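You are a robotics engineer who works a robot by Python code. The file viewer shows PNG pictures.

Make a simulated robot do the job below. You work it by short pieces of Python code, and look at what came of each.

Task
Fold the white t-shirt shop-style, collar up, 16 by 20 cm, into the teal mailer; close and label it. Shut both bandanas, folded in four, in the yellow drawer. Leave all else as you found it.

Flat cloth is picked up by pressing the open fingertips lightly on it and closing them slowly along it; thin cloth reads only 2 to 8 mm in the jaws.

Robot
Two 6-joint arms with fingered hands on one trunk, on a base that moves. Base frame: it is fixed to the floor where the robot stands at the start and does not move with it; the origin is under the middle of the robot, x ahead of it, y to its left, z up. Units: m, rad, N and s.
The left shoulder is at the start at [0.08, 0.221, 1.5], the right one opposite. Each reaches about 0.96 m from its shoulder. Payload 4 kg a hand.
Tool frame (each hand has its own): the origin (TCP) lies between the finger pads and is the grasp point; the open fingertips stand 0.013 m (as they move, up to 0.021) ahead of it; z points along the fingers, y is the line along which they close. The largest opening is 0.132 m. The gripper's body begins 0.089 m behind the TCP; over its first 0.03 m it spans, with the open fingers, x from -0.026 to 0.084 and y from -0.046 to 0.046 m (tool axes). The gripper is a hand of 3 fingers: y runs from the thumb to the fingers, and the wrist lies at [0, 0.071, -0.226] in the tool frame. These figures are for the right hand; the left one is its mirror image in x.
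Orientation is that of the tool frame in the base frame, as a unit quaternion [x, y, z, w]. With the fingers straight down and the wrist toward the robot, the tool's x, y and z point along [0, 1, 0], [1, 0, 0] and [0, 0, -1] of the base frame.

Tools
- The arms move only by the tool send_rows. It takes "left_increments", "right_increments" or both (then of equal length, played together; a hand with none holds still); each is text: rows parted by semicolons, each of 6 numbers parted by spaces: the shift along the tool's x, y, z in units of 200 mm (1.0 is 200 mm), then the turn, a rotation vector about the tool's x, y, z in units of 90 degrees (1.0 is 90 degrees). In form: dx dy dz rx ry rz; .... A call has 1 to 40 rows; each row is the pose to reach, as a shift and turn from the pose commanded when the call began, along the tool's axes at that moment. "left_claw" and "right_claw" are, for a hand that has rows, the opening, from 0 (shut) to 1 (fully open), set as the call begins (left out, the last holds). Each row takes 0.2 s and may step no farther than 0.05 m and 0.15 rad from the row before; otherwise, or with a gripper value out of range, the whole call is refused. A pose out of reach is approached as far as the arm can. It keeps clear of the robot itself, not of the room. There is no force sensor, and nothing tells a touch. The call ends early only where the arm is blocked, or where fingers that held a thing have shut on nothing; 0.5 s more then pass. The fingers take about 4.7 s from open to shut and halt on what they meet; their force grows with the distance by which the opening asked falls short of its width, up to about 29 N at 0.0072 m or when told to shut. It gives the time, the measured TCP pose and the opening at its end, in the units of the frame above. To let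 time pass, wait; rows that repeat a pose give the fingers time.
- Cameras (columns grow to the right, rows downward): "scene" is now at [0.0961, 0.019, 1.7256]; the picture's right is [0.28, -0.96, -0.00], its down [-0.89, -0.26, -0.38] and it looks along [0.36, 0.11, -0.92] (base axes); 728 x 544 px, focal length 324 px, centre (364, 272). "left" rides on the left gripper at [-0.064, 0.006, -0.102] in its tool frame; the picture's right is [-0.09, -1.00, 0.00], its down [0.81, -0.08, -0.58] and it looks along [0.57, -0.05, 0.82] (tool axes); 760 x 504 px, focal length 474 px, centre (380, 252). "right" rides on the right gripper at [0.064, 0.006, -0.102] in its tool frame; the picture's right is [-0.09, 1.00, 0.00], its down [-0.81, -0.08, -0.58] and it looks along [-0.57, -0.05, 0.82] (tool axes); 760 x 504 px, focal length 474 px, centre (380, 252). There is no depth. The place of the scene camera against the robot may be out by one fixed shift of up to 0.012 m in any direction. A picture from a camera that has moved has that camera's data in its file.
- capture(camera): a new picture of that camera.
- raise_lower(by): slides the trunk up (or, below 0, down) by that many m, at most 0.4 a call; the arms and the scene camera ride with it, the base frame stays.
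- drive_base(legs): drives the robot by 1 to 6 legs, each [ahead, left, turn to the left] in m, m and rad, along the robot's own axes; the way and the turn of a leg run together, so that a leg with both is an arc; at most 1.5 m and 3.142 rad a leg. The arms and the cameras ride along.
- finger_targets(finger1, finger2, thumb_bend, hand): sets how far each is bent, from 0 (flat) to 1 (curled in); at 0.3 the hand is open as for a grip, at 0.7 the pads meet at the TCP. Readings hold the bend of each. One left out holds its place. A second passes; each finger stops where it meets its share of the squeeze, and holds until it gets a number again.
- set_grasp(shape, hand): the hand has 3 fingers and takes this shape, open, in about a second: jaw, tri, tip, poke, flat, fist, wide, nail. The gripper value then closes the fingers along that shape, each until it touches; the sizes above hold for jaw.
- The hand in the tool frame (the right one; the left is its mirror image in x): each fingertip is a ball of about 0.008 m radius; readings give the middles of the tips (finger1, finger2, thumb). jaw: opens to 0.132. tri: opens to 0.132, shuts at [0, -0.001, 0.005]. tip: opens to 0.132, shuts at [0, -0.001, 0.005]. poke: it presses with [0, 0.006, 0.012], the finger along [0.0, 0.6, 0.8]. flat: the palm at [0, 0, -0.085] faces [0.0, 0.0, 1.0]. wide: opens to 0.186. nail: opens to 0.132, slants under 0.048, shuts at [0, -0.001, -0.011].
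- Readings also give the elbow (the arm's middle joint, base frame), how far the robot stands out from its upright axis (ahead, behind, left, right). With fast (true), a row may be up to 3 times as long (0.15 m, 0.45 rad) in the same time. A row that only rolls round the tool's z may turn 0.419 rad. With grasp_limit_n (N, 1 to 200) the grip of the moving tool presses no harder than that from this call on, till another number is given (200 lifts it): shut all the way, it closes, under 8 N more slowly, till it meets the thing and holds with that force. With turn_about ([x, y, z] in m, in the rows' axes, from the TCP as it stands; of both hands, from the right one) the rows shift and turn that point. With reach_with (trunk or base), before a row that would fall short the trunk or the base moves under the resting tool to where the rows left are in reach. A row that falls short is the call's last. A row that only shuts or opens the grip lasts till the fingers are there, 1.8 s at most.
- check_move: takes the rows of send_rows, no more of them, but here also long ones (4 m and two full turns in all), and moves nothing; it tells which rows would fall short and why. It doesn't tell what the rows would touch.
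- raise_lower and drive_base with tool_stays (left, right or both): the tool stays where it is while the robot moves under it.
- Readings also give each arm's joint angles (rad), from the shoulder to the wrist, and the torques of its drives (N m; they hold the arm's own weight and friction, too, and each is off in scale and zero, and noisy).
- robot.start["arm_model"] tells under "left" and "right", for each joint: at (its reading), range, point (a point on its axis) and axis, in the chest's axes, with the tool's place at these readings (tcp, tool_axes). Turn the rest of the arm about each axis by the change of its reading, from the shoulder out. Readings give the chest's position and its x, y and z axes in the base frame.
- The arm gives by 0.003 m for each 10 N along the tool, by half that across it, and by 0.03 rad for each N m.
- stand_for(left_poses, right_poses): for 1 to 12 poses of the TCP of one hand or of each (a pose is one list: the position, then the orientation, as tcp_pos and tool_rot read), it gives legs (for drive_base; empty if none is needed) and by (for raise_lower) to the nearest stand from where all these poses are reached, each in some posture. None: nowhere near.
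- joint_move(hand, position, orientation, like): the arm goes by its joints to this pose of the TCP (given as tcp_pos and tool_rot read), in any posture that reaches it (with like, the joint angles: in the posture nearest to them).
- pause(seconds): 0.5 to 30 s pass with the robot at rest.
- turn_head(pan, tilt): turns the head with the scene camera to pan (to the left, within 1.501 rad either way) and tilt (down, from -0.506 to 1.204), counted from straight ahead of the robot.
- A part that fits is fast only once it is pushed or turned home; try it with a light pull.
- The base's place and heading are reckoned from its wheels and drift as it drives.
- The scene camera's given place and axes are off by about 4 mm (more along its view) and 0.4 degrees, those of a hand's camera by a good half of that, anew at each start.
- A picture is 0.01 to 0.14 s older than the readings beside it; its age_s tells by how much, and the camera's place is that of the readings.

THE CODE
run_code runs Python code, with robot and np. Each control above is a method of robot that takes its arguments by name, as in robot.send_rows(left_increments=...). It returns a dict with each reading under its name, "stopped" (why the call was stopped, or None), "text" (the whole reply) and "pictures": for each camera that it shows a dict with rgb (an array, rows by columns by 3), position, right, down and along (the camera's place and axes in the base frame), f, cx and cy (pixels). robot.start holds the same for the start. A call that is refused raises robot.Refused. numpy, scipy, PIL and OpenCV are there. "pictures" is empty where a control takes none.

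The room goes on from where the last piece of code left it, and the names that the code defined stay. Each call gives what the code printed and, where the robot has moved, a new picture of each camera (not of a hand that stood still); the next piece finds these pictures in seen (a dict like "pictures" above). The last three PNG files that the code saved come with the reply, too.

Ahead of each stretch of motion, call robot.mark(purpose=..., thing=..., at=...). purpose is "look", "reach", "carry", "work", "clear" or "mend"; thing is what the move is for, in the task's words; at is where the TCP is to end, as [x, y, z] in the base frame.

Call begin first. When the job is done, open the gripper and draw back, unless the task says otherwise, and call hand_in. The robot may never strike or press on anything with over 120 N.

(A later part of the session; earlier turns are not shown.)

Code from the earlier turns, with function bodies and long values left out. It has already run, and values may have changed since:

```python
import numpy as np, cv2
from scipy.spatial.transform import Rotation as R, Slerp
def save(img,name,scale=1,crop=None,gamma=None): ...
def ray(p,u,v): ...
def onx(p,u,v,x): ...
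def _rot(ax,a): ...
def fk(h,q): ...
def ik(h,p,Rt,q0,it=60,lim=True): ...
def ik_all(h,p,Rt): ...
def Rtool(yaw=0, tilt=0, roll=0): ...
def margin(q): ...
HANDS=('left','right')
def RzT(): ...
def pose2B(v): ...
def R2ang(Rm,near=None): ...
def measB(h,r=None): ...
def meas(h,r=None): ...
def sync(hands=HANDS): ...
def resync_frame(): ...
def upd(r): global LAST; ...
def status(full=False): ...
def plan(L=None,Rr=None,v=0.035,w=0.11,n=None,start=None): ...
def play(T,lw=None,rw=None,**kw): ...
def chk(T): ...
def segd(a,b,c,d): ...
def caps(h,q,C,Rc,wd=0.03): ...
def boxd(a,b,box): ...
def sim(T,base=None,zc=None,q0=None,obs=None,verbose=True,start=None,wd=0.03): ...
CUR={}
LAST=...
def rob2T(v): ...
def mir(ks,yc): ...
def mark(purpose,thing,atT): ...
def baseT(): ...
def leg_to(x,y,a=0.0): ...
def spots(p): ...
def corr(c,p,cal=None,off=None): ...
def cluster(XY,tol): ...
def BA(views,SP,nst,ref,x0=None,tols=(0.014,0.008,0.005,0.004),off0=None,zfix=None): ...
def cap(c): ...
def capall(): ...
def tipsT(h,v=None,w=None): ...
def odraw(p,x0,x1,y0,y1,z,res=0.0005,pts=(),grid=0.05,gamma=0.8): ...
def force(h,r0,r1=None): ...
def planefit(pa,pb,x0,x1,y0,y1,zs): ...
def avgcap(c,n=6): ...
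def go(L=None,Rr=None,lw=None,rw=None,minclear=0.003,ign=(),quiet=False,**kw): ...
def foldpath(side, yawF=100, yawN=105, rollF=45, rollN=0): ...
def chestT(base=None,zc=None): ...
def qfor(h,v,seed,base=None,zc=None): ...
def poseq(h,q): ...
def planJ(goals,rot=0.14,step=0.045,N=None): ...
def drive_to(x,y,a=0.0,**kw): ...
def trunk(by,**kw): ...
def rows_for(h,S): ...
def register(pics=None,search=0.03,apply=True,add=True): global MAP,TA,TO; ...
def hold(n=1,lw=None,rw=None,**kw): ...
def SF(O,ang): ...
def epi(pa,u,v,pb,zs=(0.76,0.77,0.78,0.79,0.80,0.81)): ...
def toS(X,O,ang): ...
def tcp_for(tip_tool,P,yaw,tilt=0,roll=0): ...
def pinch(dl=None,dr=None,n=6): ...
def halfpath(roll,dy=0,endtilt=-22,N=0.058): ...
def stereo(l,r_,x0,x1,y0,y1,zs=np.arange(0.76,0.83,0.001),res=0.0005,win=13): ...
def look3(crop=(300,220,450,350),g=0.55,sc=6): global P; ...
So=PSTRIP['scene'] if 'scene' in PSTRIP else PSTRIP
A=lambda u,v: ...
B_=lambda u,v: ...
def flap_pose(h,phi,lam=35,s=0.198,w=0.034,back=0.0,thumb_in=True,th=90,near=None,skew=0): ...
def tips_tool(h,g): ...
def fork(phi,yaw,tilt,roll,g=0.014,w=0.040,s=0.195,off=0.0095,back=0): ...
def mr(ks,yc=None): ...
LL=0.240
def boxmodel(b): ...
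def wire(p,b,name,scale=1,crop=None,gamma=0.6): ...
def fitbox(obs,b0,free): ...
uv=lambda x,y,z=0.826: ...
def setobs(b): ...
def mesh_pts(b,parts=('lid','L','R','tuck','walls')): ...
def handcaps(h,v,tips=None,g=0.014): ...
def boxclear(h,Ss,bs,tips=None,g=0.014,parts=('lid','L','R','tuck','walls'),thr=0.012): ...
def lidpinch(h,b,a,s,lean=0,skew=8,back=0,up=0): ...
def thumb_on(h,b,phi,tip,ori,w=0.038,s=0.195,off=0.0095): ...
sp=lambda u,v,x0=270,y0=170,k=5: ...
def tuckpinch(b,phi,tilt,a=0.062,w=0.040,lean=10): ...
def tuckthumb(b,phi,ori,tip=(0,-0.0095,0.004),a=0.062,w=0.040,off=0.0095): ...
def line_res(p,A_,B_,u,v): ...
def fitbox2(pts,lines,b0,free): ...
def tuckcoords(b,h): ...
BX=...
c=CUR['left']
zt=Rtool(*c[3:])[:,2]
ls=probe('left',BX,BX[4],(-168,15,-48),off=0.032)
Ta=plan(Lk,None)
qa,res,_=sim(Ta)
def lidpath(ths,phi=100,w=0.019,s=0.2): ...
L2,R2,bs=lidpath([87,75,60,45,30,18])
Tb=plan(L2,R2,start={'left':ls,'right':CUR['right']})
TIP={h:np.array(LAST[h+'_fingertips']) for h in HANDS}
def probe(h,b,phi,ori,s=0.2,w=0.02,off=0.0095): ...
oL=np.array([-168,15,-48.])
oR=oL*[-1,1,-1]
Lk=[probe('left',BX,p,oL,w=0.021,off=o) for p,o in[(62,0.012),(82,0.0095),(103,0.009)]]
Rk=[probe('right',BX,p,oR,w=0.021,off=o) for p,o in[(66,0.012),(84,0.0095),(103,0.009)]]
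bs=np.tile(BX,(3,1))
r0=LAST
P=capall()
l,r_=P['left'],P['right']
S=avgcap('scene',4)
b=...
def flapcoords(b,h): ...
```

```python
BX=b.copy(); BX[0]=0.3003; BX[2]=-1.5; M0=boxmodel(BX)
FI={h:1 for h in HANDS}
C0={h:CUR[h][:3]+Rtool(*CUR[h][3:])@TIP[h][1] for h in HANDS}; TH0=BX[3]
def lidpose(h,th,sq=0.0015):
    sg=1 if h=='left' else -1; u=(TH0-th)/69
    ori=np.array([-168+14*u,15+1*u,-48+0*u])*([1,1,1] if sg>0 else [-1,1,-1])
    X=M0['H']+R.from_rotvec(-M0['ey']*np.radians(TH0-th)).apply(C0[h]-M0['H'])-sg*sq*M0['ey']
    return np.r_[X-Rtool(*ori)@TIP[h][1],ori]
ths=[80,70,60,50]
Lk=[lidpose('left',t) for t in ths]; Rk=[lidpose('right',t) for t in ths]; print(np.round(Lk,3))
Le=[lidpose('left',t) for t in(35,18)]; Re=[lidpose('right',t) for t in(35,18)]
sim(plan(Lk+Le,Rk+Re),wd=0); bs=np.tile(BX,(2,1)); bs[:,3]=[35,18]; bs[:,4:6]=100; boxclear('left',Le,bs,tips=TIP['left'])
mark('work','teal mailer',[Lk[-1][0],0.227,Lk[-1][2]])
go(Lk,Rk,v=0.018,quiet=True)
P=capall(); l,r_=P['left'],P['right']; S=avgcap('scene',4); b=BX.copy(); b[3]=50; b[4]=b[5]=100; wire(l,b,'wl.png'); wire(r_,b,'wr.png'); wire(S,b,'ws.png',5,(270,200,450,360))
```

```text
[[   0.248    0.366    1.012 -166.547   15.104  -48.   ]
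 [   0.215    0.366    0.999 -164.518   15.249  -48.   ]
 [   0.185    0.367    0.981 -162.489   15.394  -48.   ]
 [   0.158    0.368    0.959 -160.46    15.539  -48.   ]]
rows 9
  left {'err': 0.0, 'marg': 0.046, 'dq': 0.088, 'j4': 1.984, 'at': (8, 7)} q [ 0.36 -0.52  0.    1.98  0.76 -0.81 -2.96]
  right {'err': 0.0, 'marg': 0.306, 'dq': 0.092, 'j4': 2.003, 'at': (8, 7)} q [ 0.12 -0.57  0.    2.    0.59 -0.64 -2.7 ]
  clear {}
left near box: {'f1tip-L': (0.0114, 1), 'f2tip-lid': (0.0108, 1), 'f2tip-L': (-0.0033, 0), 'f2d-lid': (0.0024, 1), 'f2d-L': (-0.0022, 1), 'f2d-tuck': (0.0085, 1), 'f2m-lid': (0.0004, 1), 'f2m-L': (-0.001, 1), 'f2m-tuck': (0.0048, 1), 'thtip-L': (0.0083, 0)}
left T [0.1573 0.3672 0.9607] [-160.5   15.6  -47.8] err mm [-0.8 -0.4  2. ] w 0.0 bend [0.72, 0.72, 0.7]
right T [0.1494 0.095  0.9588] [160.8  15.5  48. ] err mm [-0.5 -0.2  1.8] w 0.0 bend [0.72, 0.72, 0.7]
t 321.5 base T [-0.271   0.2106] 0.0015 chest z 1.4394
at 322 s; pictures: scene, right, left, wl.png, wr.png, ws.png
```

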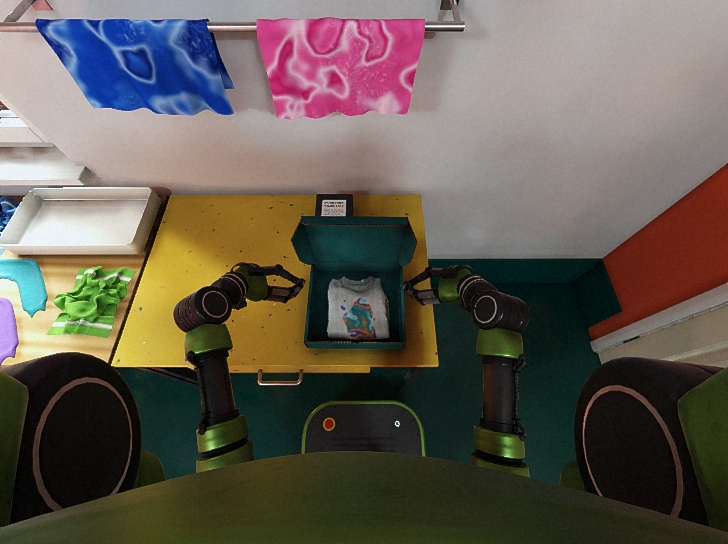

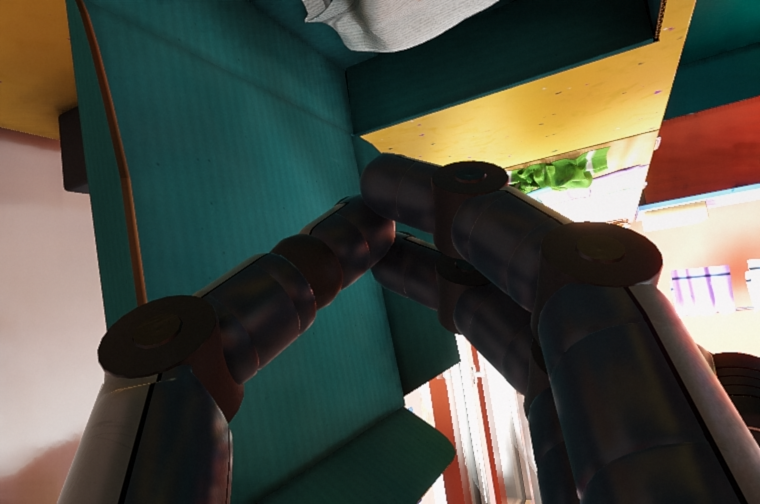

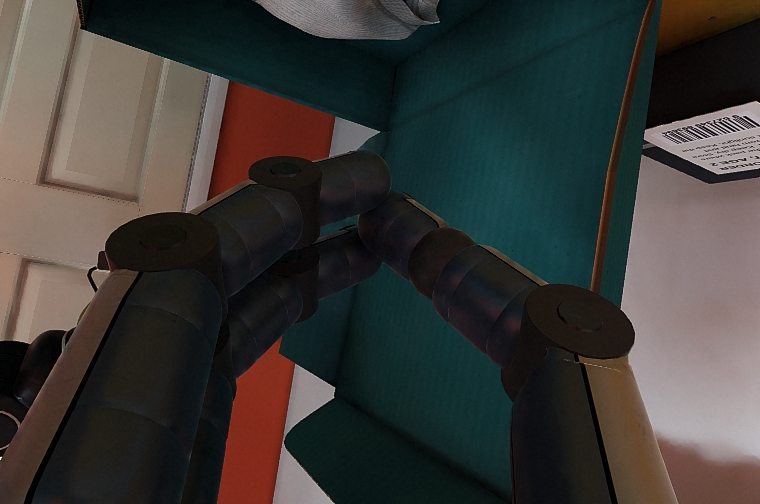

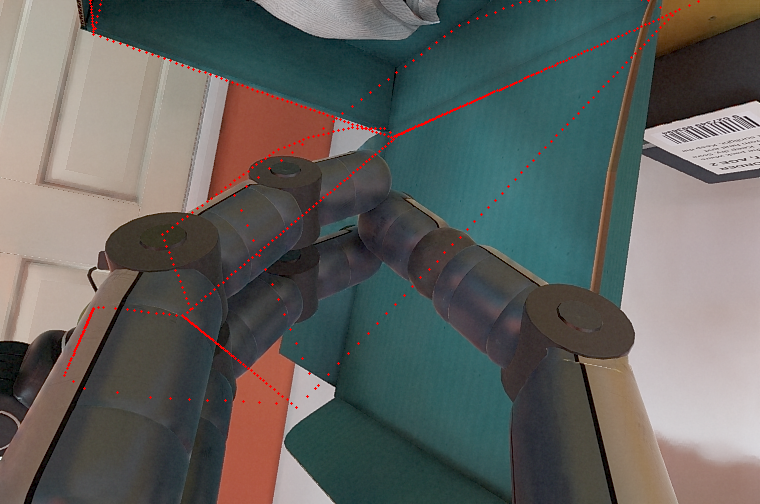

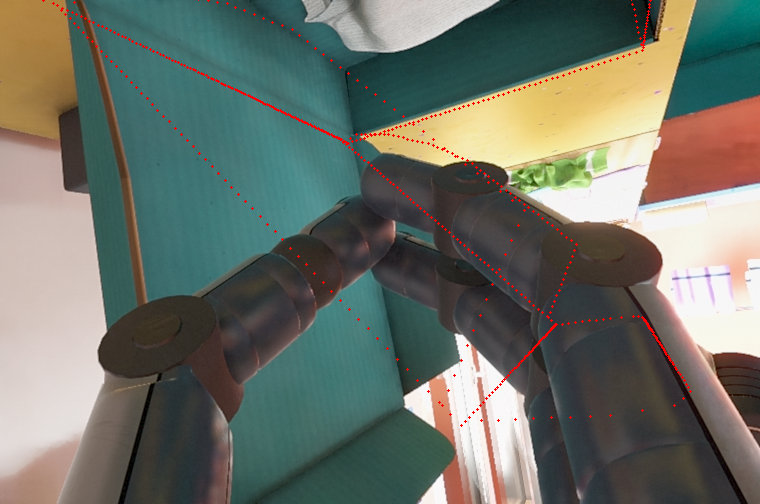

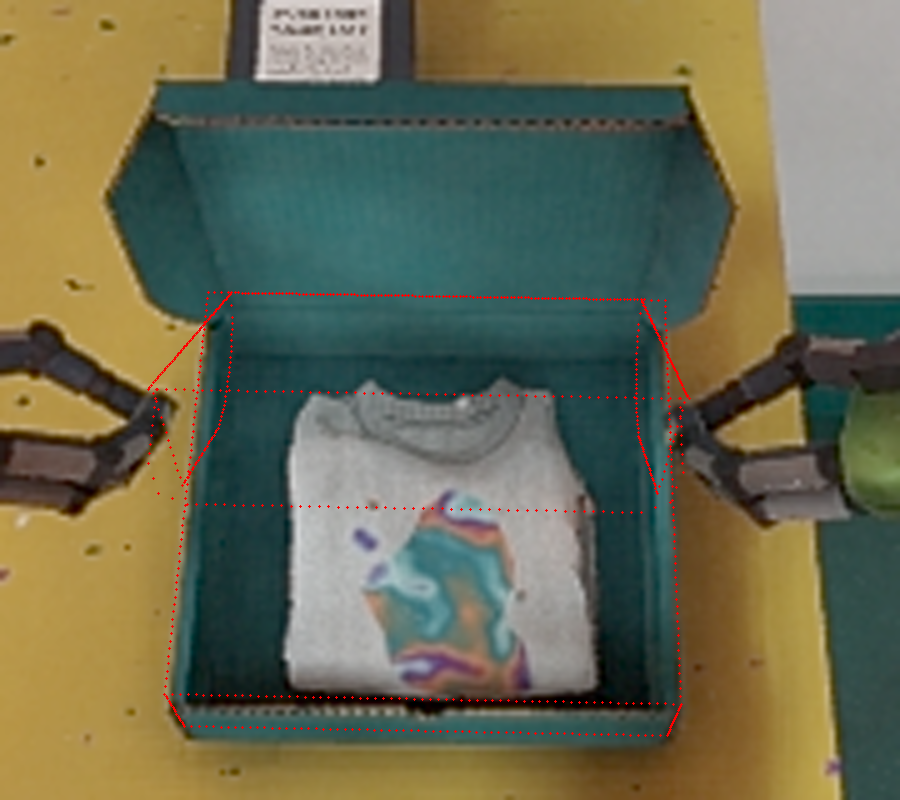

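```python
spb=lambda u,v:sp(u,v,270,200)
BX=fitbox2([('frontR',*spb(678,706)),('frontL',*spb(170,707)),('tipR',*spb(735,207)),('topR',*spb(688,87)),('topL',*spb(158,82)),('tipL',*spb(106,196)),('notch',*spb(428,707)),('tipL',r_,460,361),('tipR',l,280,352),('topL',r_,404,405),('topR',l,334,398),('kneeR',r_,125,178),('kneeL',l,613,165)],[(('tuckL','tuckR'),S,[spb(250,120)[1:],spb(600,124)[1:]])],np.r_[BX[:3],84,62,67,51],[0,1,2,3,4,5,6])
wire(S,BX,'ws.png',5,(270,200,450,360))
def span(h,b,phi=98,sB=0.218,ds=0.055,rho=0,w=0.033,inw=0.017,g=None):
    """fingers behind the lid, thumb on the dust flap; rho turns the hand about its closing axis"""
    k='L' if h=='left' else 'R'; sg=1 if h=='left' else -1; b=np.array(b,float); b[4 if k=='L' else 5]=phi; M=boxmodel(b); side=sg*M['ey']
    Bp=M['C'+k]+sB*M['e']+0.0095*M['o']-inw*side; Ap=M['C'+k]+(sB-ds)*M['e']+w*M['d'+k]+0.0095*M['n'+k]
    Fm=Bp.copy()
    for _ in range(20):
        y=(Fm-Ap); d=np.linalg.norm(y); y/=d
        z=-side-(-side@y)*y; z/=np.linalg.norm(z); z=R.from_rotvec(sg*np.radians(rho)*y).apply(z); x=np.cross(y,z)
        Fm=Bp+0.012*x*np.sign(x@M['o'])
    gg=d-0.017; p=Ap+y*(gg/2+0.009)-0.0045*z
    return np.r_[p,R2ang(np.c_[x,y,z],[-90*sg,0,0])],gg,b
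for ds in(0.045,0.06,0.075):
  for rho in(-15,0,15):
    out=[]
    for h in HANDS:
        V=[];bs=[]
        for th in(84,70,55,35,18):
            b=BX.copy(); b[3]=th; v,gg,b=span(h,b,ds=ds,rho=rho); V.append(v); bs.append(b)
        try:
            q=np.array([0.3,0,0,1.9,1.2,-1.6,-1.2]); ms=[]
            for v in V: q=qfor(h,v,q); ms.append(margin(q))
            out.append((h,round(gg,3),np.round(V[0][3:]).tolist(),np.round(ms,2).tolist()))
        except AssertionError as e: out.append((h,'no'))
    print(ds,rho,out)
```

```text
box [ 0.297   0.2285 -0.9917 84.8096 63.5146 65.8472 47.3027] res mm [3.3, 1.0, -1.7, -2.5, 0.5, 2.2, 1.3, 0.8, -0.5, 1.0, 0.1, 3.9, -1.4, -1.0, 1.5, -0.0, -0.7, 1.3, 2.1, 1.7, 0.5, 0.6, -0.3, 10.6, 1.3, 12.6, 0.2, -0.2]
0.045 -15 [('left', 'no'), ('right', 'no')]
0.045 0 [('left', 'no'), ('right', 'no')]
0.045 15 [('left', 'no'), ('right', 'no')]
0.06 -15 [('left', 'no'), ('right', 'no')]
0.06 0 [('left', 'no'), ('right', 'no')]
0.06 15 [('left', 'no'), ('right', 'no')]
0.075 -15 [('left', 'no'), ('right', 'no')]
0.075 0 [('left', 'no'), ('right', 'no')]
0.075 15 [('left', 'no'), ('right', 'no')]
at 322 s; pictures: ws.png
```

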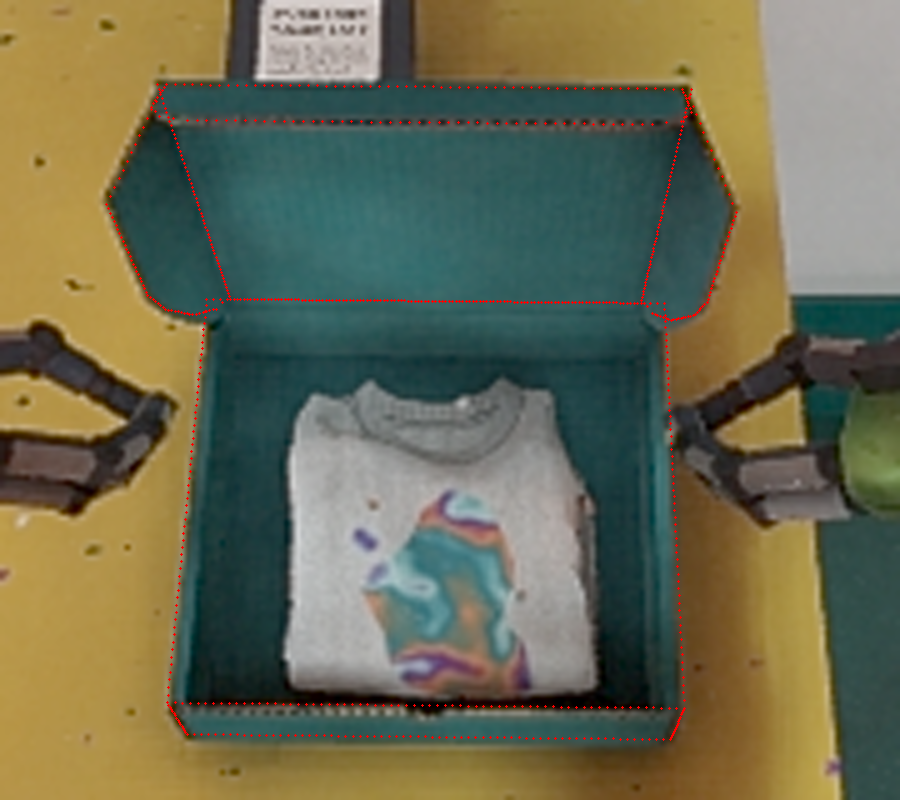

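```python
C_,Rc=chestT()
for ds in(0.06,0.09):
  for rho in(-40,-20,0,20):
    print('ds',ds,'rho',rho)
    for th in(84,55,18):
        b=BX.copy(); b[3]=th; v,gg,b=span('left',b,ds=ds,rho=rho)
        sols=ik_all('left',Rc.T@(v[:3]-C_),Rc.T@Rtool(*v[3:]))
        print('   ',th,round(gg,3),np.round(v[:3],3),np.round(Rtool(*v[3:])[:,2],2),[(np.round(q,1).tolist(),round(float(margin(q)),2)) for q in sols][:2])
```

```text
ds 0.06 rho -40
    84 0.059 [0.273 0.344 1.007] [-0.7  -0.7   0.16] []
    55 0.059 [0.189 0.346 0.972] [-0.69 -0.7  -0.2 ] []
    18 0.059 [0.123 0.347 0.876] [-0.43 -0.7  -0.57] [([0.1, -0.0, 0.0, 1.7, 0.3, -1.8, -2.3], 0.25), ([0.1, -0.0, 0.0, 1.7, -2.8, 1.8, 0.8], 0.02)]
ds 0.06 rho -20
    84 0.059 [0.274 0.347 1.008] [-0.48 -0.88 -0.03] []
    55 0.059 [0.188 0.348 0.973] [-0.41 -0.88 -0.25] []
    18 0.059 [0.122 0.349 0.877] [-0.17 -0.88 -0.44] [([0.3, -0.1, 0.0, 1.7, 0.5, -1.6, -2.3], 0.41), ([0.3, -0.1, 0.0, 1.7, -2.6, 1.6, 0.9], 0.23)]
ds 0.06 rho 0
    84 0.059 [0.273 0.349 1.009] [-0.2  -0.96 -0.22] []
    55 0.059 [0.187 0.35  0.974] [-0.07 -0.96 -0.28] []
    18 0.059 [0.121 0.352 0.877] [ 0.11 -0.96 -0.26] [([0.4, -0.3, 0.0, 1.7, 0.7, -1.4, -2.3], 0.6), ([0.4, -0.3, 0.0, 1.7, -2.4, 1.4, 0.9], 0.45)]
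ds 0.06 rho 20
    84 0.059 [0.272 0.351 1.011] [ 0.11 -0.92 -0.39] []
    55 0.059 [0.186 0.352 0.974] [ 0.28 -0.92 -0.27] [([0.3, -0.1, 0.0, 1.9, 0.6, -1.8, -1.4], 0.17), ([0.3, -0.1, 0.0, 1.9, -2.5, 1.8, 1.7], 0.17)]
    18 0.059 [0.119 0.353 0.876] [ 0.39 -0.92 -0.04] [([0.5, -0.4, 0.0, 1.7, 1.0, -1.2, -2.3], 0.69), ([0.5, -0.4, 0.0, 1.7, -2.1, 1.2, 0.8], 0.71)]
ds 0.09 rho -40
    84 0.085 [0.276 0.344 0.994] [-0.69 -0.72  0.07] []
    55 0.085 [0.197 0.346 0.962] [-0.64 -0.72 -0.26] []
    18 0.085 [0.136 0.347 0.873] [-0.35 -0.73 -0.59] [([0.2, -0.0, 0.0, 1.7, 0.4, -1.6, -2.5], 0.41), ([0.2, -0.0, 0.0, 1.7, -2.7, 1.6, 0.7], 0.13)]
ds 0.09 rho -20
    84 0.085 [0.276 0.347 0.995] [-0.43 -0.9  -0.06] []
    55 0.085 [0.197 0.348 0.962] [-0.35 -0.9  -0.25] []
    18 0.085 [0.136 0.349 0.873] [-0.13 -0.91 -0.4 ] [([0.3, -0.1, 0.0, 1.7, 0.7, -1.4, -2.5], 0.52), ([0.3, -0.1, 0.0, 1.7, -2.5, 1.4, 0.7], 0.38)]
ds 0.09 rho 0
    84 0.085 [0.275 0.349 0.995] [-0.11 -0.97 -0.19] []
    55 0.085 [0.196 0.35  0.962] [-0.01 -0.98 -0.21] [([0.3, 0.1, 0.0, 1.7, 0.7, -1.9, -1.8], 0.14), ([0.3, 0.1, 0.0, 1.7, -2.5, 1.9, 1.4], 0.14)]
    18 0.085 [0.134 0.351 0.873] [ 0.12 -0.98 -0.17] [([0.5, -0.2, 0.0, 1.6, 0.9, -1.3, -2.5], 0.48), ([0.5, -0.2, 0.0, 1.6, -2.2, 1.3, 0.6], 0.65)]
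ds 0.09 rho 20
    84 0.085 [0.273 0.351 0.996] [ 0.22 -0.93 -0.3 ] []
    55 0.085 [0.194 0.352 0.962] [ 0.33 -0.93 -0.15] [([0.4, -0.1, 0.0, 1.8, 0.7, -1.6, -1.6], 0.39), ([0.4, -0.1, 0.0, 1.8, -2.4, 1.6, 1.6], 0.39)]
    18 0.085 [0.133 0.353 0.872] [ 0.35 -0.93  0.09] [([0.5, -0.3, 0.0, 1.5, 1.2, -1.2, -2.6], 0.39), ([0.5, -0.3, 0.0, 1.5, -1.9, 1.2, 0.5], 0.84)]
at 322 s; pictures: none, as the robot has not moved
```

```python
def span2(h,b,phi=98,sB=0.218,ds=0.03,rho=0,w=0.033,inw=0.017):
    """thumb behind the lid, fingers on the dust flap"""
    k='L' if h=='left' else 'R'; sg=1 if h=='left' else -1; b=np.array(b,float); b[4 if k=='L' else 5]=phi; M=boxmodel(b); side=sg*M['ey']
    Bp=M['C'+k]+sB*M['e']+0.0095*M['o']-inw*side; Ap=M['C'+k]+(sB-ds)*M['e']+w*M['d'+k]+0.0095*M['n'+k]
    Fm=Ap.copy()
    for _ in range(20):
        y=(Fm-Bp); d=np.linalg.norm(y); y/=d
        z=-side-(-side@y)*y; z/=np.linalg.norm(z); z=R.from_rotvec(-sg*np.radians(rho)*y).apply(z); x=np.cross(y,z)
        Fm=Ap+0.012*abs(x@M['n'+k])*M['n'+k]
    gg=d-0.017; p=Bp+y*(gg/2+0.009)-0.0045*z
    return np.r_[p,R2ang(np.c_[x,y,z],[130*sg,0,0])],gg,b
for ds in(0.0,0.03,0.06):
  for rho in(0,25,50):
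    print('ds',ds,'rho',rho)
    for th in(84,55,18):
        b=BX.copy(); b[3]=th; v,gg,b=span2('left',b,ds=ds,rho=rho)
        sols=ik_all('left',Rc.T@(v[:3]-C_),Rc.T@Rtool(*v[3:]))
        print('   ',th,round(gg,3),np.round(v[3:]),np.round(Rtool(*v[3:])[:,2],2),[(np.round(q,1).tolist(),round(float(margin(q)),2)) for q in sols][:2])
```

```text
ds 0.0 rho 0
    84 0.032 [173. -27. -87.] [-0.46 -0.89 -0.05] [([0.3, 0.4, 0.0, 1.1, -1.6, 1.7, -0.2], 0.35), ([0.3, 0.4, 0.0, 1.1, 1.6, -1.7, 3.0], 0.03)]
    55 0.032 [142. -22. -74.] [-0.38 -0.89 -0.26] [([0.4, 0.1, 0.0, 1.4, -1.4, 1.8, -0.6], 0.24), ([0.4, 0.1, 0.0, 1.4, 1.7, -1.8, 2.5], 0.24)]
    18 0.032 [106.  -9. -64.] [-0.15 -0.89 -0.43] []
ds 0.0 rho 25
    84 0.034 [160. -25. -59.] [-0.42 -0.78 -0.47] [([0.3, 0.4, 0.0, 1.5, -1.9, 1.7, -0.2], 0.34), ([0.3, 0.4, 0.0, 1.5, 1.3, -1.7, 3.0], 0.04)]
    55 0.034 [135.  -8. -52.] [-0.15 -0.78 -0.61] [([0.4, -0.0, 0.0, 1.8, -1.7, 1.6, -0.7], 0.37), ([0.4, -0.0, 0.0, 1.8, 1.4, -1.6, 2.5], 0.37)]
    18 0.034 [105.  14. -54.] [ 0.25 -0.79 -0.57] [([0.6, -0.3, 0.0, 1.7, -1.5, 1.8, -1.7], 0.19), ([0.6, -0.3, 0.0, 1.7, 1.6, -1.8, 1.4], 0.19)]
ds 0.0 rho 50
    84 0.036 [149. -16. -34.] [-0.28 -0.54 -0.8 ] [([0.2, 0.3, 0.0, 1.8, -2.2, 1.7, -0.2], 0.33), ([0.2, 0.3, 0.0, 1.8, 1.0, -1.7, 2.9], 0.1)]
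    55 0.036 [133.   8. -33.] [ 0.14 -0.54 -0.83] [([0.3, -0.2, 0.0, 2.2, -2.0, 1.4, -0.8], 0.39), ([0.3, -0.2, 0.0, 2.2, 1.1, -1.4, 2.3], 0.39)]
    18 0.036 [108.  38. -44.] [ 0.61 -0.55 -0.57] [([0.6, -0.6, 0.0, 1.8, -1.5, 1.5, -2.1], 0.46), ([0.6, -0.6, 0.0, 1.8, 1.7, -1.5, 1.1], 0.46)]
ds 0.03 rho 0
    84 0.041 [137. -18. -74.] [-0.32 -0.91 -0.26] [([0.3, 0.3, 0.0, 1.2, -1.4, 1.7, -0.7], 0.33), ([0.3, 0.3, 0.0, 1.2, 1.8, -1.7, 2.4], 0.33)]
    55 0.041 [109.  -9. -68.] [-0.15 -0.92 -0.37] [([0.4, 0.1, 0.0, 1.4, -1.3, 1.9, -1.2], 0.13), ([0.4, 0.1, 0.0, 1.4, 1.8, -1.9, 2.0], 0.13)]
    18 0.041 [ 74.   6. -68.] [ 0.1  -0.92 -0.38] []
ds 0.03 rho 25
    84 0.042 [133.  -2. -55.] [-0.04 -0.82 -0.57] [([0.3, 0.2, 0.0, 1.7, -1.7, 1.5, -0.7], 0.53), ([0.3, 0.2, 0.0, 1.7, 1.5, -1.5, 2.4], 0.53)]
    55 0.042 [109.  14. -58.] [ 0.24 -0.82 -0.51] [([0.5, -0.2, 0.0, 1.8, -1.4, 1.6, -1.4], 0.4), ([0.5, -0.2, 0.0, 1.8, 1.7, -1.6, 1.8], 0.4)]
    18 0.042 [ 72.  30. -73.] [ 0.5  -0.83 -0.25] []
ds 0.03 rho 50
    84 0.044 [134.  15. -36.] [ 0.25 -0.57 -0.78] [([0.2, -0.0, 0.0, 2.0, -2.0, 1.3, -0.8], 0.56), ([0.2, -0.0, 0.0, 2.0, 1.2, -1.3, 2.4], 0.56)]
    55 0.044 [113.  37. -46.] [ 0.6  -0.58 -0.56] [([0.4, -0.4, 0.0, 2.0, -1.5, 1.3, -1.7], 0.53), ([0.4, -0.4, 0.0, 2.0, 1.7, -1.3, 1.5], 0.53)]
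    18 0.044 [ 65.  54. -82.] [ 0.81 -0.58 -0.08] [([0.6, -0.4, 0.0, 1.3, -1.2, 1.9, -2.8], 0.09), ([0.6, -0.4, 0.0, 1.3, 1.9, -1.9, 0.4], 0.09)]
ds 0.06 rho 0
    84 0.061 [119. -10. -75.] [-0.17 -0.95 -0.26] [([0.3, 0.3, 0.0, 1.1, -1.2, 1.7, -1.1], 0.27), ([0.3, 0.3, 0.0, 1.1, 1.9, -1.7, 2.1], 0.27)]
    55 0.061 [ 91.  -1. -73.] [-0.02 -0.95 -0.3 ] [([0.4, 0.1, 0.0, 1.3, -1.2, 2.0, -1.6], 0.0), ([0.4, 0.1, 0.0, 1.3, 1.9, -2.0, 1.6], 0.0)]
    18 0.061 [ 55.   9. -76.] [ 0.16 -0.96 -0.24] []
ds 0.06 rho 25
    84 0.062 [119.  12. -62.] [ 0.2  -0.86 -0.46] [([0.3, 0.0, 0.0, 1.6, -1.4, 1.4, -1.1], 0.58), ([0.3, 0.0, 0.0, 1.6, 1.7, -1.4, 2.0], 0.58)]
    55 0.062 [ 91.  24. -71.] [ 0.4  -0.87 -0.3 ] [([0.5, -0.2, 0.0, 1.6, -1.2, 1.7, -1.8], 0.28), ([0.5, -0.2, 0.0, 1.6, 1.9, -1.7, 1.4], 0.28)]
    18 0.062 [ 50.  30. -91.] [ 0.5  -0.87  0.01] []
ds 0.06 rho 50
    84 0.063 [123.  32. -46.] [ 0.53 -0.61 -0.59] [([0.3, -0.2, 0.0, 1.9, -1.6, 1.1, -1.3], 0.62), ([0.3, -0.2, 0.0, 1.9, 1.5, -1.1, 1.9], 0.62)]
    55 0.063 [ 92.  48. -67.] [ 0.75 -0.61 -0.25] [([0.4, -0.4, 0.0, 1.8, -1.1, 1.4, -2.2], 0.6), ([0.4, -0.4, 0.0, 1.8, 2.0, -1.4, 1.0], 0.6)]
    18 0.063 [  34.   48. -113.] [ 0.75 -0.61  0.25] []
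at 322 s; pictures: none, as the robot has not moved
```

```python
def span3(h,b,phi=98,sA=0.175,rho=0,w=0.033,inw=0.024,wt=0.008,out=0.0,fwd=0.0,gfix=None):
    k='L' if h=='left' else 'R'; sg=1 if h=='left' else -1; b=np.array(b,float); b[4 if k=='L' else 5]=phi; M=boxmodel(b); side=sg*M['ey']
    Bp=M['C'+k]+LL*M['e']+wt*M['dt']+0.0095*M['nt']-inw*side
    Ap=M['C'+k]+sA*M['e']+w*M['d'+k]+0.0095*M['n'+k]+out*side-fwd*M['o']
    Fm=Bp.copy()
    for _ in range(20):
        y=(Fm-Ap); d=np.linalg.norm(y); y/=d
        z=-side-(-side@y)*y; z/=np.linalg.norm(z); z=R.from_rotvec(sg*np.radians(rho)*y).apply(z); x=np.cross(y,z)
        Fm=Bp+0.012*x*np.sign(x@M['o'])
    gg=d-0.017 if gfix is None else gfix; p=Fm-y*(gg/2+0.008)-0.005*z
    return np.r_[p,R2ang(np.c_[x,y,z],[-90*sg,0,0])],gg,b
for sA in(0.16,0.185):
  for rho in(15,30,45):
    print('sA',sA,'rho',rho)
    for th in(84,70,55,18):
        b=BX.copy(); b[3]=th; v,gg,b=span3('left',b,sA=sA,rho=rho)
        sols=ik_all('left',Rc.T@(v[:3]-C_),Rc.T@Rtool(*v[3:]))
        print('   ',th,round(gg,3),np.round(v[3:]),np.round(Rtool(*v[3:])[:,2],2),[(np.round(q,1).tolist(),round(float(margin(q)),2)) for q in sols][:1])
```

```text
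sA 0.16 rho 15
    84 0.085 [-70.   8. -71.] [ 0.14 -0.94 -0.32] []
    70 0.085 [-83.  12. -74.] [ 0.21 -0.94 -0.27] [([0.3, 0.0, 0.0, 1.9, 0.6, -1.9, -1.4], 0.07)]
    55 0.085 [-98.  16. -78.] [ 0.27 -0.94 -0.21] [([0.4, -0.2, 0.0, 2.0, 0.7, -1.7, -1.6], 0.33)]
    18 0.085 [-137.   20.  -91.] [ 0.34 -0.94  0.01] [([0.6, -0.4, 0.0, 1.6, 1.2, -1.2, -2.7], 0.29)]
sA 0.16 rho 30
    84 0.085 [-69.  23. -67.] [ 0.39 -0.85 -0.36] [([0.2, 0.1, 0.0, 1.9, 0.6, -2.0, -1.0], 0.03)]
    70 0.085 [-83.  27. -74.] [ 0.46 -0.85 -0.25] [([0.3, -0.1, 0.0, 2.0, 0.6, -1.7, -1.2], 0.27)]
    55 0.085 [-100.   31.  -82.] [ 0.51 -0.85 -0.12] [([0.4, -0.3, 0.0, 2.1, 0.7, -1.4, -1.5], 0.51)]
    18 0.085 [-142.   28. -104.] [ 0.47 -0.85  0.22] [([0.6, -0.4, 0.0, 1.5, 1.5, -1.1, -2.8], 0.18)]
sA 0.16 rho 45
    84 0.085 [-66.  37. -62.] [ 0.61 -0.7  -0.37] [([0.2, -0.0, 0.0, 2.1, 0.5, -1.8, -0.8], 0.2)]
    70 0.085 [-83.  43. -74.] [ 0.68 -0.7  -0.21] [([0.2, -0.3, 0.0, 2.2, 0.5, -1.5, -1.0], 0.4)]
    55 0.085 [-104.   45.  -88.] [ 0.71 -0.71 -0.02] [([0.3, -0.5, 0.0, 2.1, 0.7, -1.1, -1.4], 0.47)]
    18 0.085 [-151.   35. -121.] [ 0.58 -0.7   0.42] [([0.6, -0.4, 0.0, 1.3, -1.3, 1.1, 0.2], 0.74)]
sA 0.185 rho 15
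    84 0.063 [-62.   3. -66.] [ 0.05 -0.92 -0.4 ] []
    70 0.063 [-75.   8. -68.] [ 0.15 -0.92 -0.37] []
    55 0.063 [-89.  14. -71.] [ 0.24 -0.92 -0.32] [([0.3, -0.1, 0.0, 2.1, 0.6, -1.8, -1.5], 0.16)]
    18 0.063 [-127.   22.  -84.] [ 0.38 -0.92 -0.1 ] [([0.6, -0.5, 0.0, 1.8, 1.0, -1.2, -2.5], 0.5)]
sA 0.185 rho 30
    84 0.063 [-61.  18. -61.] [ 0.3  -0.83 -0.46] []
    70 0.063 [-75.  24. -66.] [ 0.4  -0.84 -0.37] [([0.3, -0.1, 0.0, 2.1, 0.5, -1.9, -1.1], 0.07)]
    55 0.063 [-90.  29. -73.] [ 0.49 -0.84 -0.25] [([0.3, -0.3, 0.0, 2.2, 0.6, -1.6, -1.4], 0.41)]
    18 0.063 [-133.   32.  -97.] [ 0.53 -0.84  0.1 ] [([0.7, -0.5, 0.0, 1.6, 1.3, -1.1, -2.6], 0.38)]
sA 0.185 rho 45
    84 0.063 [-58.  32. -55.] [ 0.53 -0.69 -0.49] []
    70 0.063 [-73.  39. -64.] [ 0.63 -0.69 -0.34] [([0.2, -0.2, 0.0, 2.2, 0.4, -1.7, -0.9], 0.31)]
    55 0.063 [-92.  44. -77.] [ 0.7  -0.7  -0.16] [([0.3, -0.5, 0.0, 2.2, 0.6, -1.3, -1.2], 0.35)]
    18 0.063 [-143.   41. -113.] [ 0.66 -0.69  0.3 ] [([0.6, -0.5, 0.0, 1.5, -1.5, 1.0, 0.4], 0.62)]
at 322 s; pictures: none, as the robot has not moved
```

```python
SA=0.163
def sp3(h,th,phi=100,dy=0,dz=0,**kw):
    b=BX.copy(); b[3]=th; rho=np.interp(th,[18,55,85],[8,30,46]); v,gg,b=span3(h,b,phi=phi,sA=SA,rho=rho,**kw)
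    sg=1 if h=='left' else -1; v=v.copy(); v[1]+=sg*dy; v[2]+=dz-0.0015; v[3]+=360*np.round((-100*sg-v[3])/360); return v,gg,b
G=sp3('left',84.8)[1]; print('opening',G)
ths=[84.8,76,66,55,42,30,18]
K={h:[sp3(h,t)[0] for t in ths] for h in HANDS}; bs=np.array([sp3('left',t)[2] for t in ths]); bs[:,5]=bs[:,4]
App={}
for h in HANDS:
    sg=1 if h=='left' else -1
    pre=sp3(h,84.8,dy=0.05,dz=0.008)[0]; mid=(CUR[h]+pre)/2; mid[1]=pre[1]+sg*0.012; mid[0]-=0.01
    App[h]=[mid,pre]
Ta=plan(App['left'],App['right']); qa,res,_=sim(Ta,wd=G)
for h in HANDS: boxclear(h,Ta[h],BX,g=G)
st={h:Ta[h][-1] for h in HANDS}
Tb=plan(K['left'],K['right'],start=st); sim(Tb,q0=qa,wd=G)
for h in HANDS: boxclear(h,K[h],bs,g=G)
for dy,ph in[(0.03,64),(0.02,66),(0.01,83)]:
    b=BX.copy(); b[4]=b[5]=ph; boxclear('left',[sp3('left',84.8,dy=dy,dz=0.004)[0]],b,g=G)
print(np.round(K['left'],3))
```

```text
opening 0.0820838789619693
rows 18
  left {'err': 0.0, 'marg': 0.105, 'dq': 0.126, 'j4': 2.059, 'at': (17, 6)} q [ 0.31  0.    0.    2.06  0.51 -1.9  -0.87]
  right {'err': 0.0, 'marg': 0.16, 'dq': 0.122, 'j4': 2.116, 'at': (17, 6)} q [ 0.2  -0.05  0.    2.12  0.47 -1.85 -0.75]
  clear {}
left near box: {'f2tip-L': (0.0092, 10)}
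right near box: {'f2tip-R': (0.009, 10)}
rows 16
  left {'err': 0.0, 'marg': 0.142, 'dq': 0.186, 'j4': 1.686, 'at': (0, 6)} q [ 0.57 -0.38  0.    1.69  1.08 -1.22 -2.65]
  right {'err': 0.0, 'marg': 0.198, 'dq': 0.198, 'j4': 1.738, 'at': (0, 6)} q [ 0.39 -0.46  0.    1.74  1.1  -1.02 -2.57]
  clear {'table': (0.067, 15, 'left', 'cam')}
left near box: {'f1tip-lid': (0.0023, 0), 'f1tip-tuck': (-0.001, 3), 'f1d-lid': (0.007, 6), 'f1d-tuck': (-0.0005, 0), 'f1m-lid': (0.0117, 6), 'f1m-tuck': (-0.0011, 0), 'f1p-tuck': (0.0097, 0), 'f2tip-lid': (0.0088, 0), 'f2tip-tuck': (0.0115, 0), 'f2d-lid': (0.007, 0), 'f2d-tuck': (0.008, 0), 'f2m-lid': (0.0118, 3), 'f2m-tuck': (0.0112, 0), 'thtip-L': (0.0014, 0), 'thtip-walls': (0.0071, 6), 'thd-L': (0.0083, 0), 'thd-walls': (0.0056, 6), 'thm-walls': (0.0104, 6)}
right near box: {'f1tip-lid': (0.0023, 0), 'f1tip-tuck': (-0.001, 3), 'f1d-lid': (0.007, 6), 'f1d-tuck': (-0.0005, 0), 'f1m-lid': (0.0117, 6), 'f1m-tuck': (-0.0011, 0), 'f1p-tuck': (0.0097, 0), 'f2tip-lid': (0.0088, 0), 'f2tip-tuck': (0.0115, 0), 'f2d-lid': (0.007, 0), 'f2d-tuck': (0.008, 0), 'f2m-lid': (0.0118, 3), 'f2m-tuck': (0.0112, 0), 'thtip-R': (0.0014, 0), 'thtip-walls': (0.0071, 6), 'thd-R': (0.0083, 0), 'thd-walls': (0.0056, 6), 'thm-walls': (0.0104, 6)}
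left near box: {'f1tip-lid': (0.0066, 0), 'f1tip-tuck': (0.0056, 0), 'f1d-tuck': (0.0103, 0), 'thtip-L': (0.0061, 0), 'thd-L': (0.0089, 0)}
left near box: {'f1tip-lid': (0.006, 0), 'f1tip-tuck': (0.002, 0), 'f1d-lid': (0.0116, 0), 'f1d-tuck': (0.0037, 0), 'f1m-tuck': (0.0098, 0), 'thtip-L': (-0.0014, 0), 'thd-L': (0.0021, 0), 'thm-L': (0.008, 0)}
left near box: {'f1tip-lid': (0.006, 0), 'f1tip-tuck': (0.0026, 0), 'f1d-lid': (0.0115, 0), 'f1d-tuck': (0.0025, 0), 'f1m-tuck': (0.0038, 0), 'f2tip-lid': (0.0107, 0), 'thtip-L': (0.0005, 0), 'thd-L': (0.0062, 0)}
[[   0.265    0.348    1.031  -63.913   37.596  -61.077]
 [   0.234    0.349    1.024  -74.786   36.651  -68.715]
 [   0.201    0.349    1.009  -86.66    34.214  -75.967]
 [   0.169    0.35     0.987  -98.814   30.397  -81.812]
 [   0.136    0.35     0.954 -111.849   24.505  -85.396]
 [   0.113    0.35     0.918 -123.115   19.388  -86.003]
 [   0.099    0.349    0.878 -134.047   15.284  -84.528]]
at 322 s; pictures: none, as the robot has not moved
```

```python
WT=0.002; G=sp3('left',84.8,wt=WT)[1]; print(G)
App={}
for h in HANDS:
    sg=1 if h=='left' else -1
    pre=sp3(h,84.8,dy=0.045,dz=0.008,wt=WT)[0]; mid=(CUR[h]+pre)/2; mid[1]=pre[1]+sg*0.016; mid[0]-=0.012
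    App[h]=[mid,pre]
mark('mend','teal mailer',[App['left'][1][0],0.228,App['left'][1][2]])
go(App['left'],App['right'],lw=G,rw=G,w=0.125)
P=capall(); l,r_=P['left'],P['right']; wire(l,BX,'wl.png'); wire(r_,BX,'wr.png')
```

```text
0.0801194827770797
rows 17
  left {'err': 0.0, 'marg': 0.049, 'dq': 0.137, 'j4': 2.04, 'at': (16, 6)} q [ 0.29  0.04  0.    2.04  0.49 -1.96 -0.83]
  right {'err': 0.0, 'marg': 0.099, 'dq': 0.132, 'j4': 2.096, 'at': (16, 6)} q [ 0.18 -0.01  0.    2.1   0.46 -1.91 -0.71]
  clear {}
left T [0.267  0.3931 1.0389] [-60.2  35.9 -58.5] err mm [-0.3 -0.3  1.3] w 0.0799 bend [0.46, 0.46, 0.46]
right T [0.2626 0.0652 1.039 ] [58.9 37.5 57.6] err mm [-0.5  0.5  1.4] w 0.0797 bend [0.46, 0.46, 0.46]
t 325.5 base T [-0.2709  0.2106] 0.0015 chest z 1.4394
at 326 s; pictures: scene, right, left, wl.png, wr.png
```

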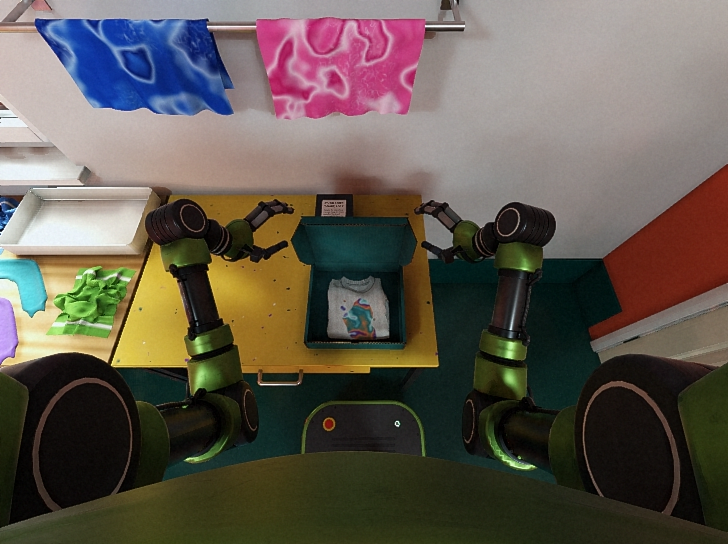

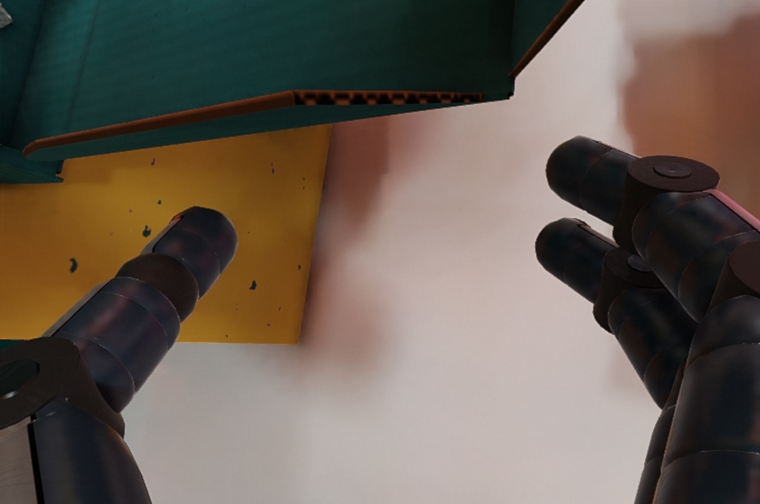

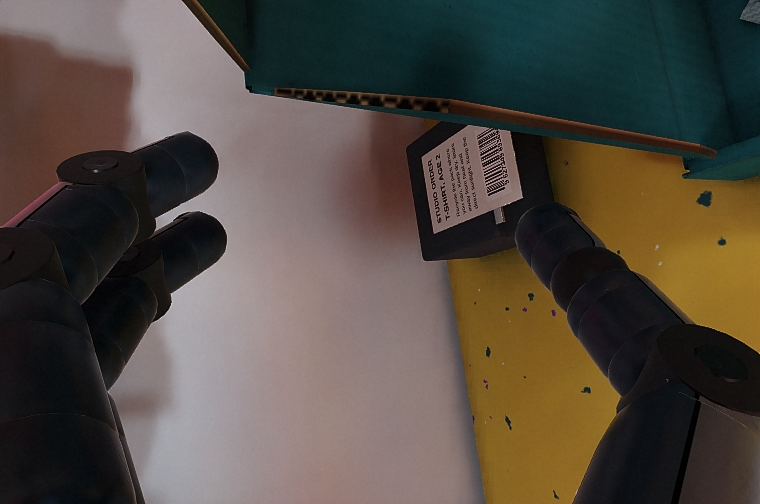

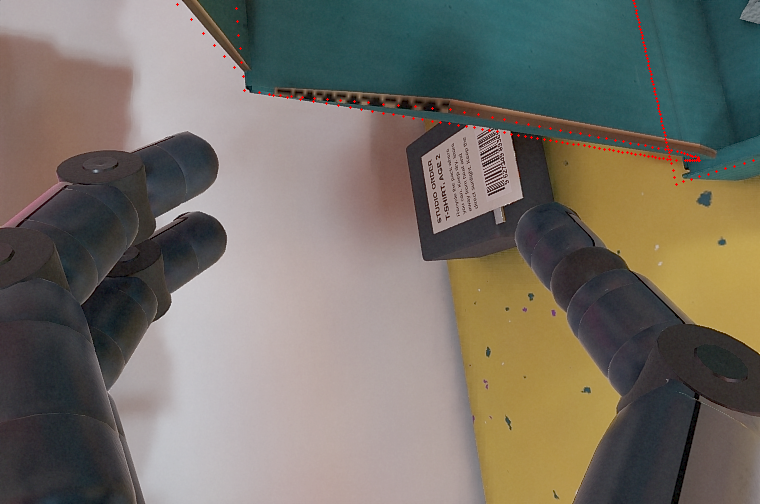

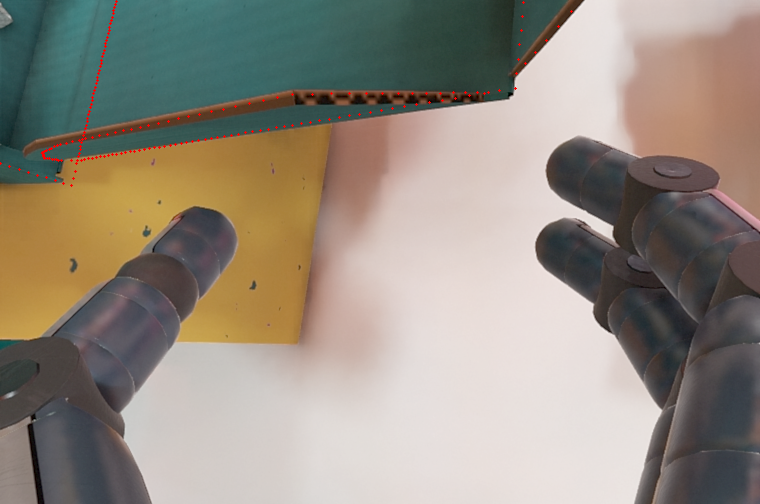

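```python
PL2={'left':avgcap('left',6),'right':avgcap('right',6)}
save(PL2['right']['rgb'],'r.png',scale=6,crop=(0,70,160,200),gamma=0.55); save(PL2['left']['rgb'],'l.png',scale=6,crop=(600,70,760,200),gamma=0.45)
M=boxmodel(BX)
def onplane(p,u,v,O,n):
    d=ray(p,u,v); d=d[1] if isinstance(d,tuple) else d; return p['position']+d*((O-p['position'])@n)/(d@n)
for u,v in[(60,143),(40,146),(28,151),(24,155)]:
    X=onplane(PL2['right'],u,v,M['CR'],M['nR'])-M['CR']; print(u,v,round(X@M['e'],4),round(X@M['dR'],4))
# flap outline from the first, flat picture
for u,v in[(120,517),(108,514),(100,508),(93,495),(88,480),(83,460),(80,430),(83,400),(88,375)]:
    X=onx(*A(u,v),0.3045); print(u,v,'s',round(X[2]-0.826,4),'w',round(X[1]-0.305,4))
save(So['rgb'],'so.png',scale=16,crop=(470,210,510,255),gamma=0.6)
```

```text
60 143 0.1157 0.0554
40 146 0.1068 0.0576
28 151 0.0866 0.0537
24 155 0.0658 0.0477
120 517 s 0.0034 w 0.0034
108 514 s 0.0062 w 0.0106
100 508 s 0.0118 w 0.0166
93 495 s 0.0237 w 0.0239
88 480 s 0.0369 w 0.0306
83 460 s 0.054 w 0.0384
80 430 s 0.0785 w 0.0474
83 400 s 0.1016 w 0.0531
88 375 s 0.1199 w 0.0565
at 326 s; pictures: r.png, l.png, so.png
```

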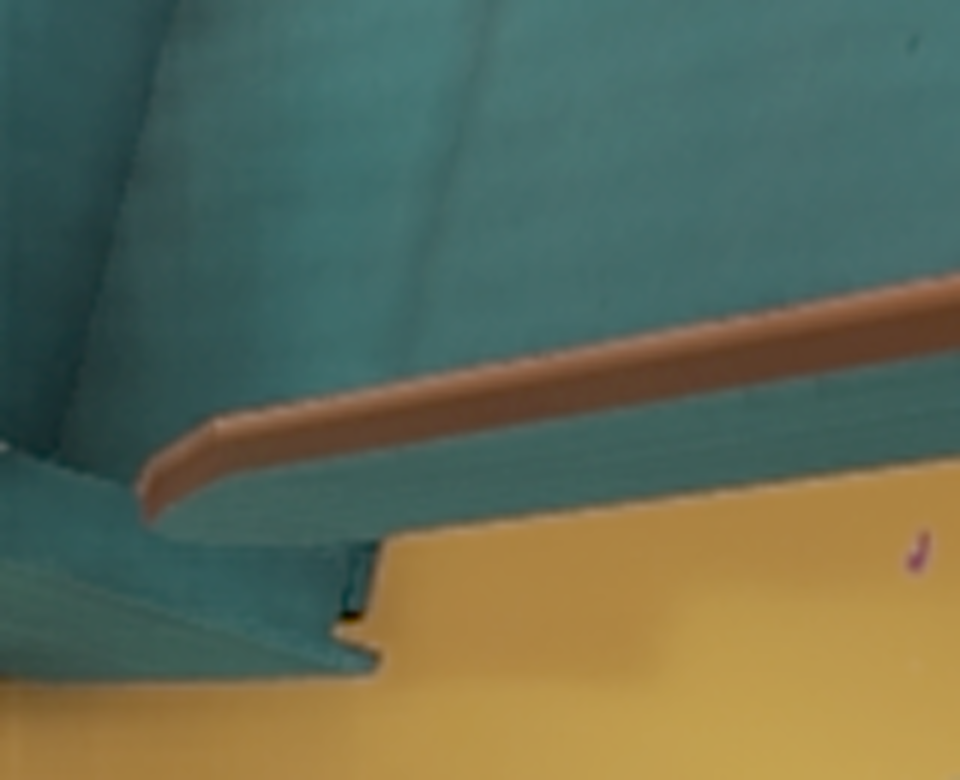

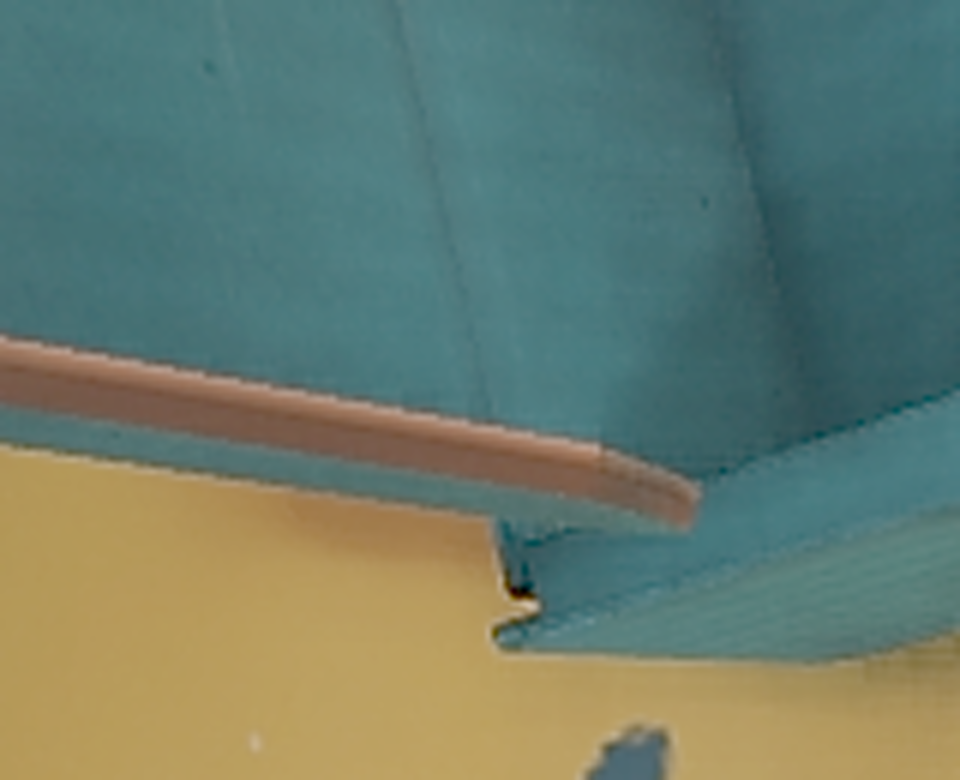

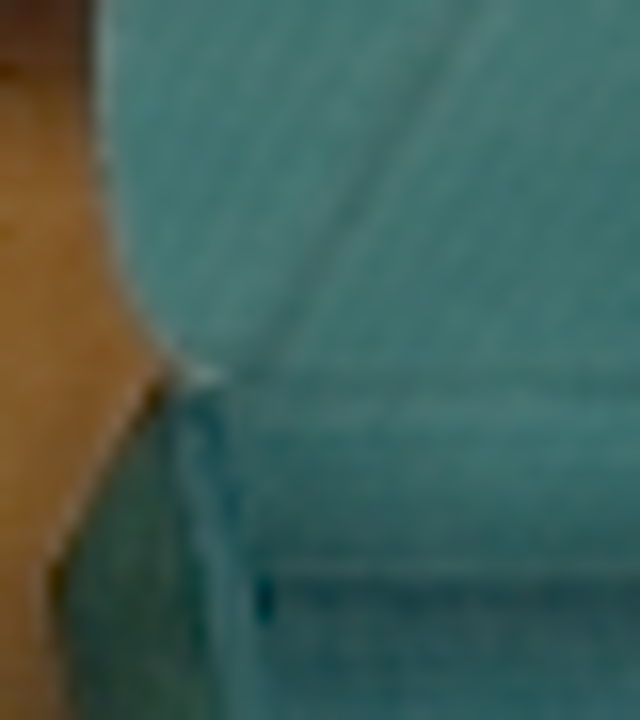

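```python
K={h:[sp3(h,84.8,dy=0.02,dz=0.006,wt=WT,phi=103)[0],sp3(h,84.8,dz=0.002,wt=WT,phi=103)[0]] for h in HANDS}
mark('work','teal mailer',[0.2,0.228,1.01]); r0=LAST
go(K['left'],K['right'],n=[2.5,3],quiet=True)
S1=avgcap('scene',3); b=BX.copy(); b[4]=b[5]=100; wire(S1,b,'ws1.png',5,(270,200,450,360))
K={h:[sp3(h,t,wt=WT,phi=103)[0] for t in(77,68)] for h in HANDS}
go(K['left'],K['right'],v=0.014,quiet=True)
P=capall(); l,r_=P['left'],P['right']; S=avgcap('scene',4); b[3]=68; wire(l,b,'wl.png'); wire(S,b,'ws.png',5,(270,200,450,360))
```

```text
left T [0.2668 0.3483 1.0331] [-59.6  36.1 -58.7] err mm [-0.3  0.8  1.6] w 0.0811 bend [0.46, 0.46, 0.45]
right T [0.2624 0.1101 1.0332] [58.6 37.7 58.3] err mm [-0.6 -0.5  1.7] w 0.0799 bend [0.46, 0.46, 0.46]
t 327.4 base T [-0.271   0.2106] 0.0015 chest z 1.4394
left T [0.2101 0.3487 1.013 ] [-80.1  33.9 -72.9] err mm [-0.3  0.4  1.6] w 0.0809 bend [0.45, 0.46, 0.46]
right T [0.2061 0.1115 1.0131] [79.4 35.7 72.6] err mm [-0.2 -0.2  1.7] w 0.0756 bend [0.46, 0.48, 0.47]
t 329.1 base T [-0.2709  0.2106] 0.0015 chest z 1.4394
at 329 s; pictures: scene, right, left, ws1.png, wl.png, ws.png
```

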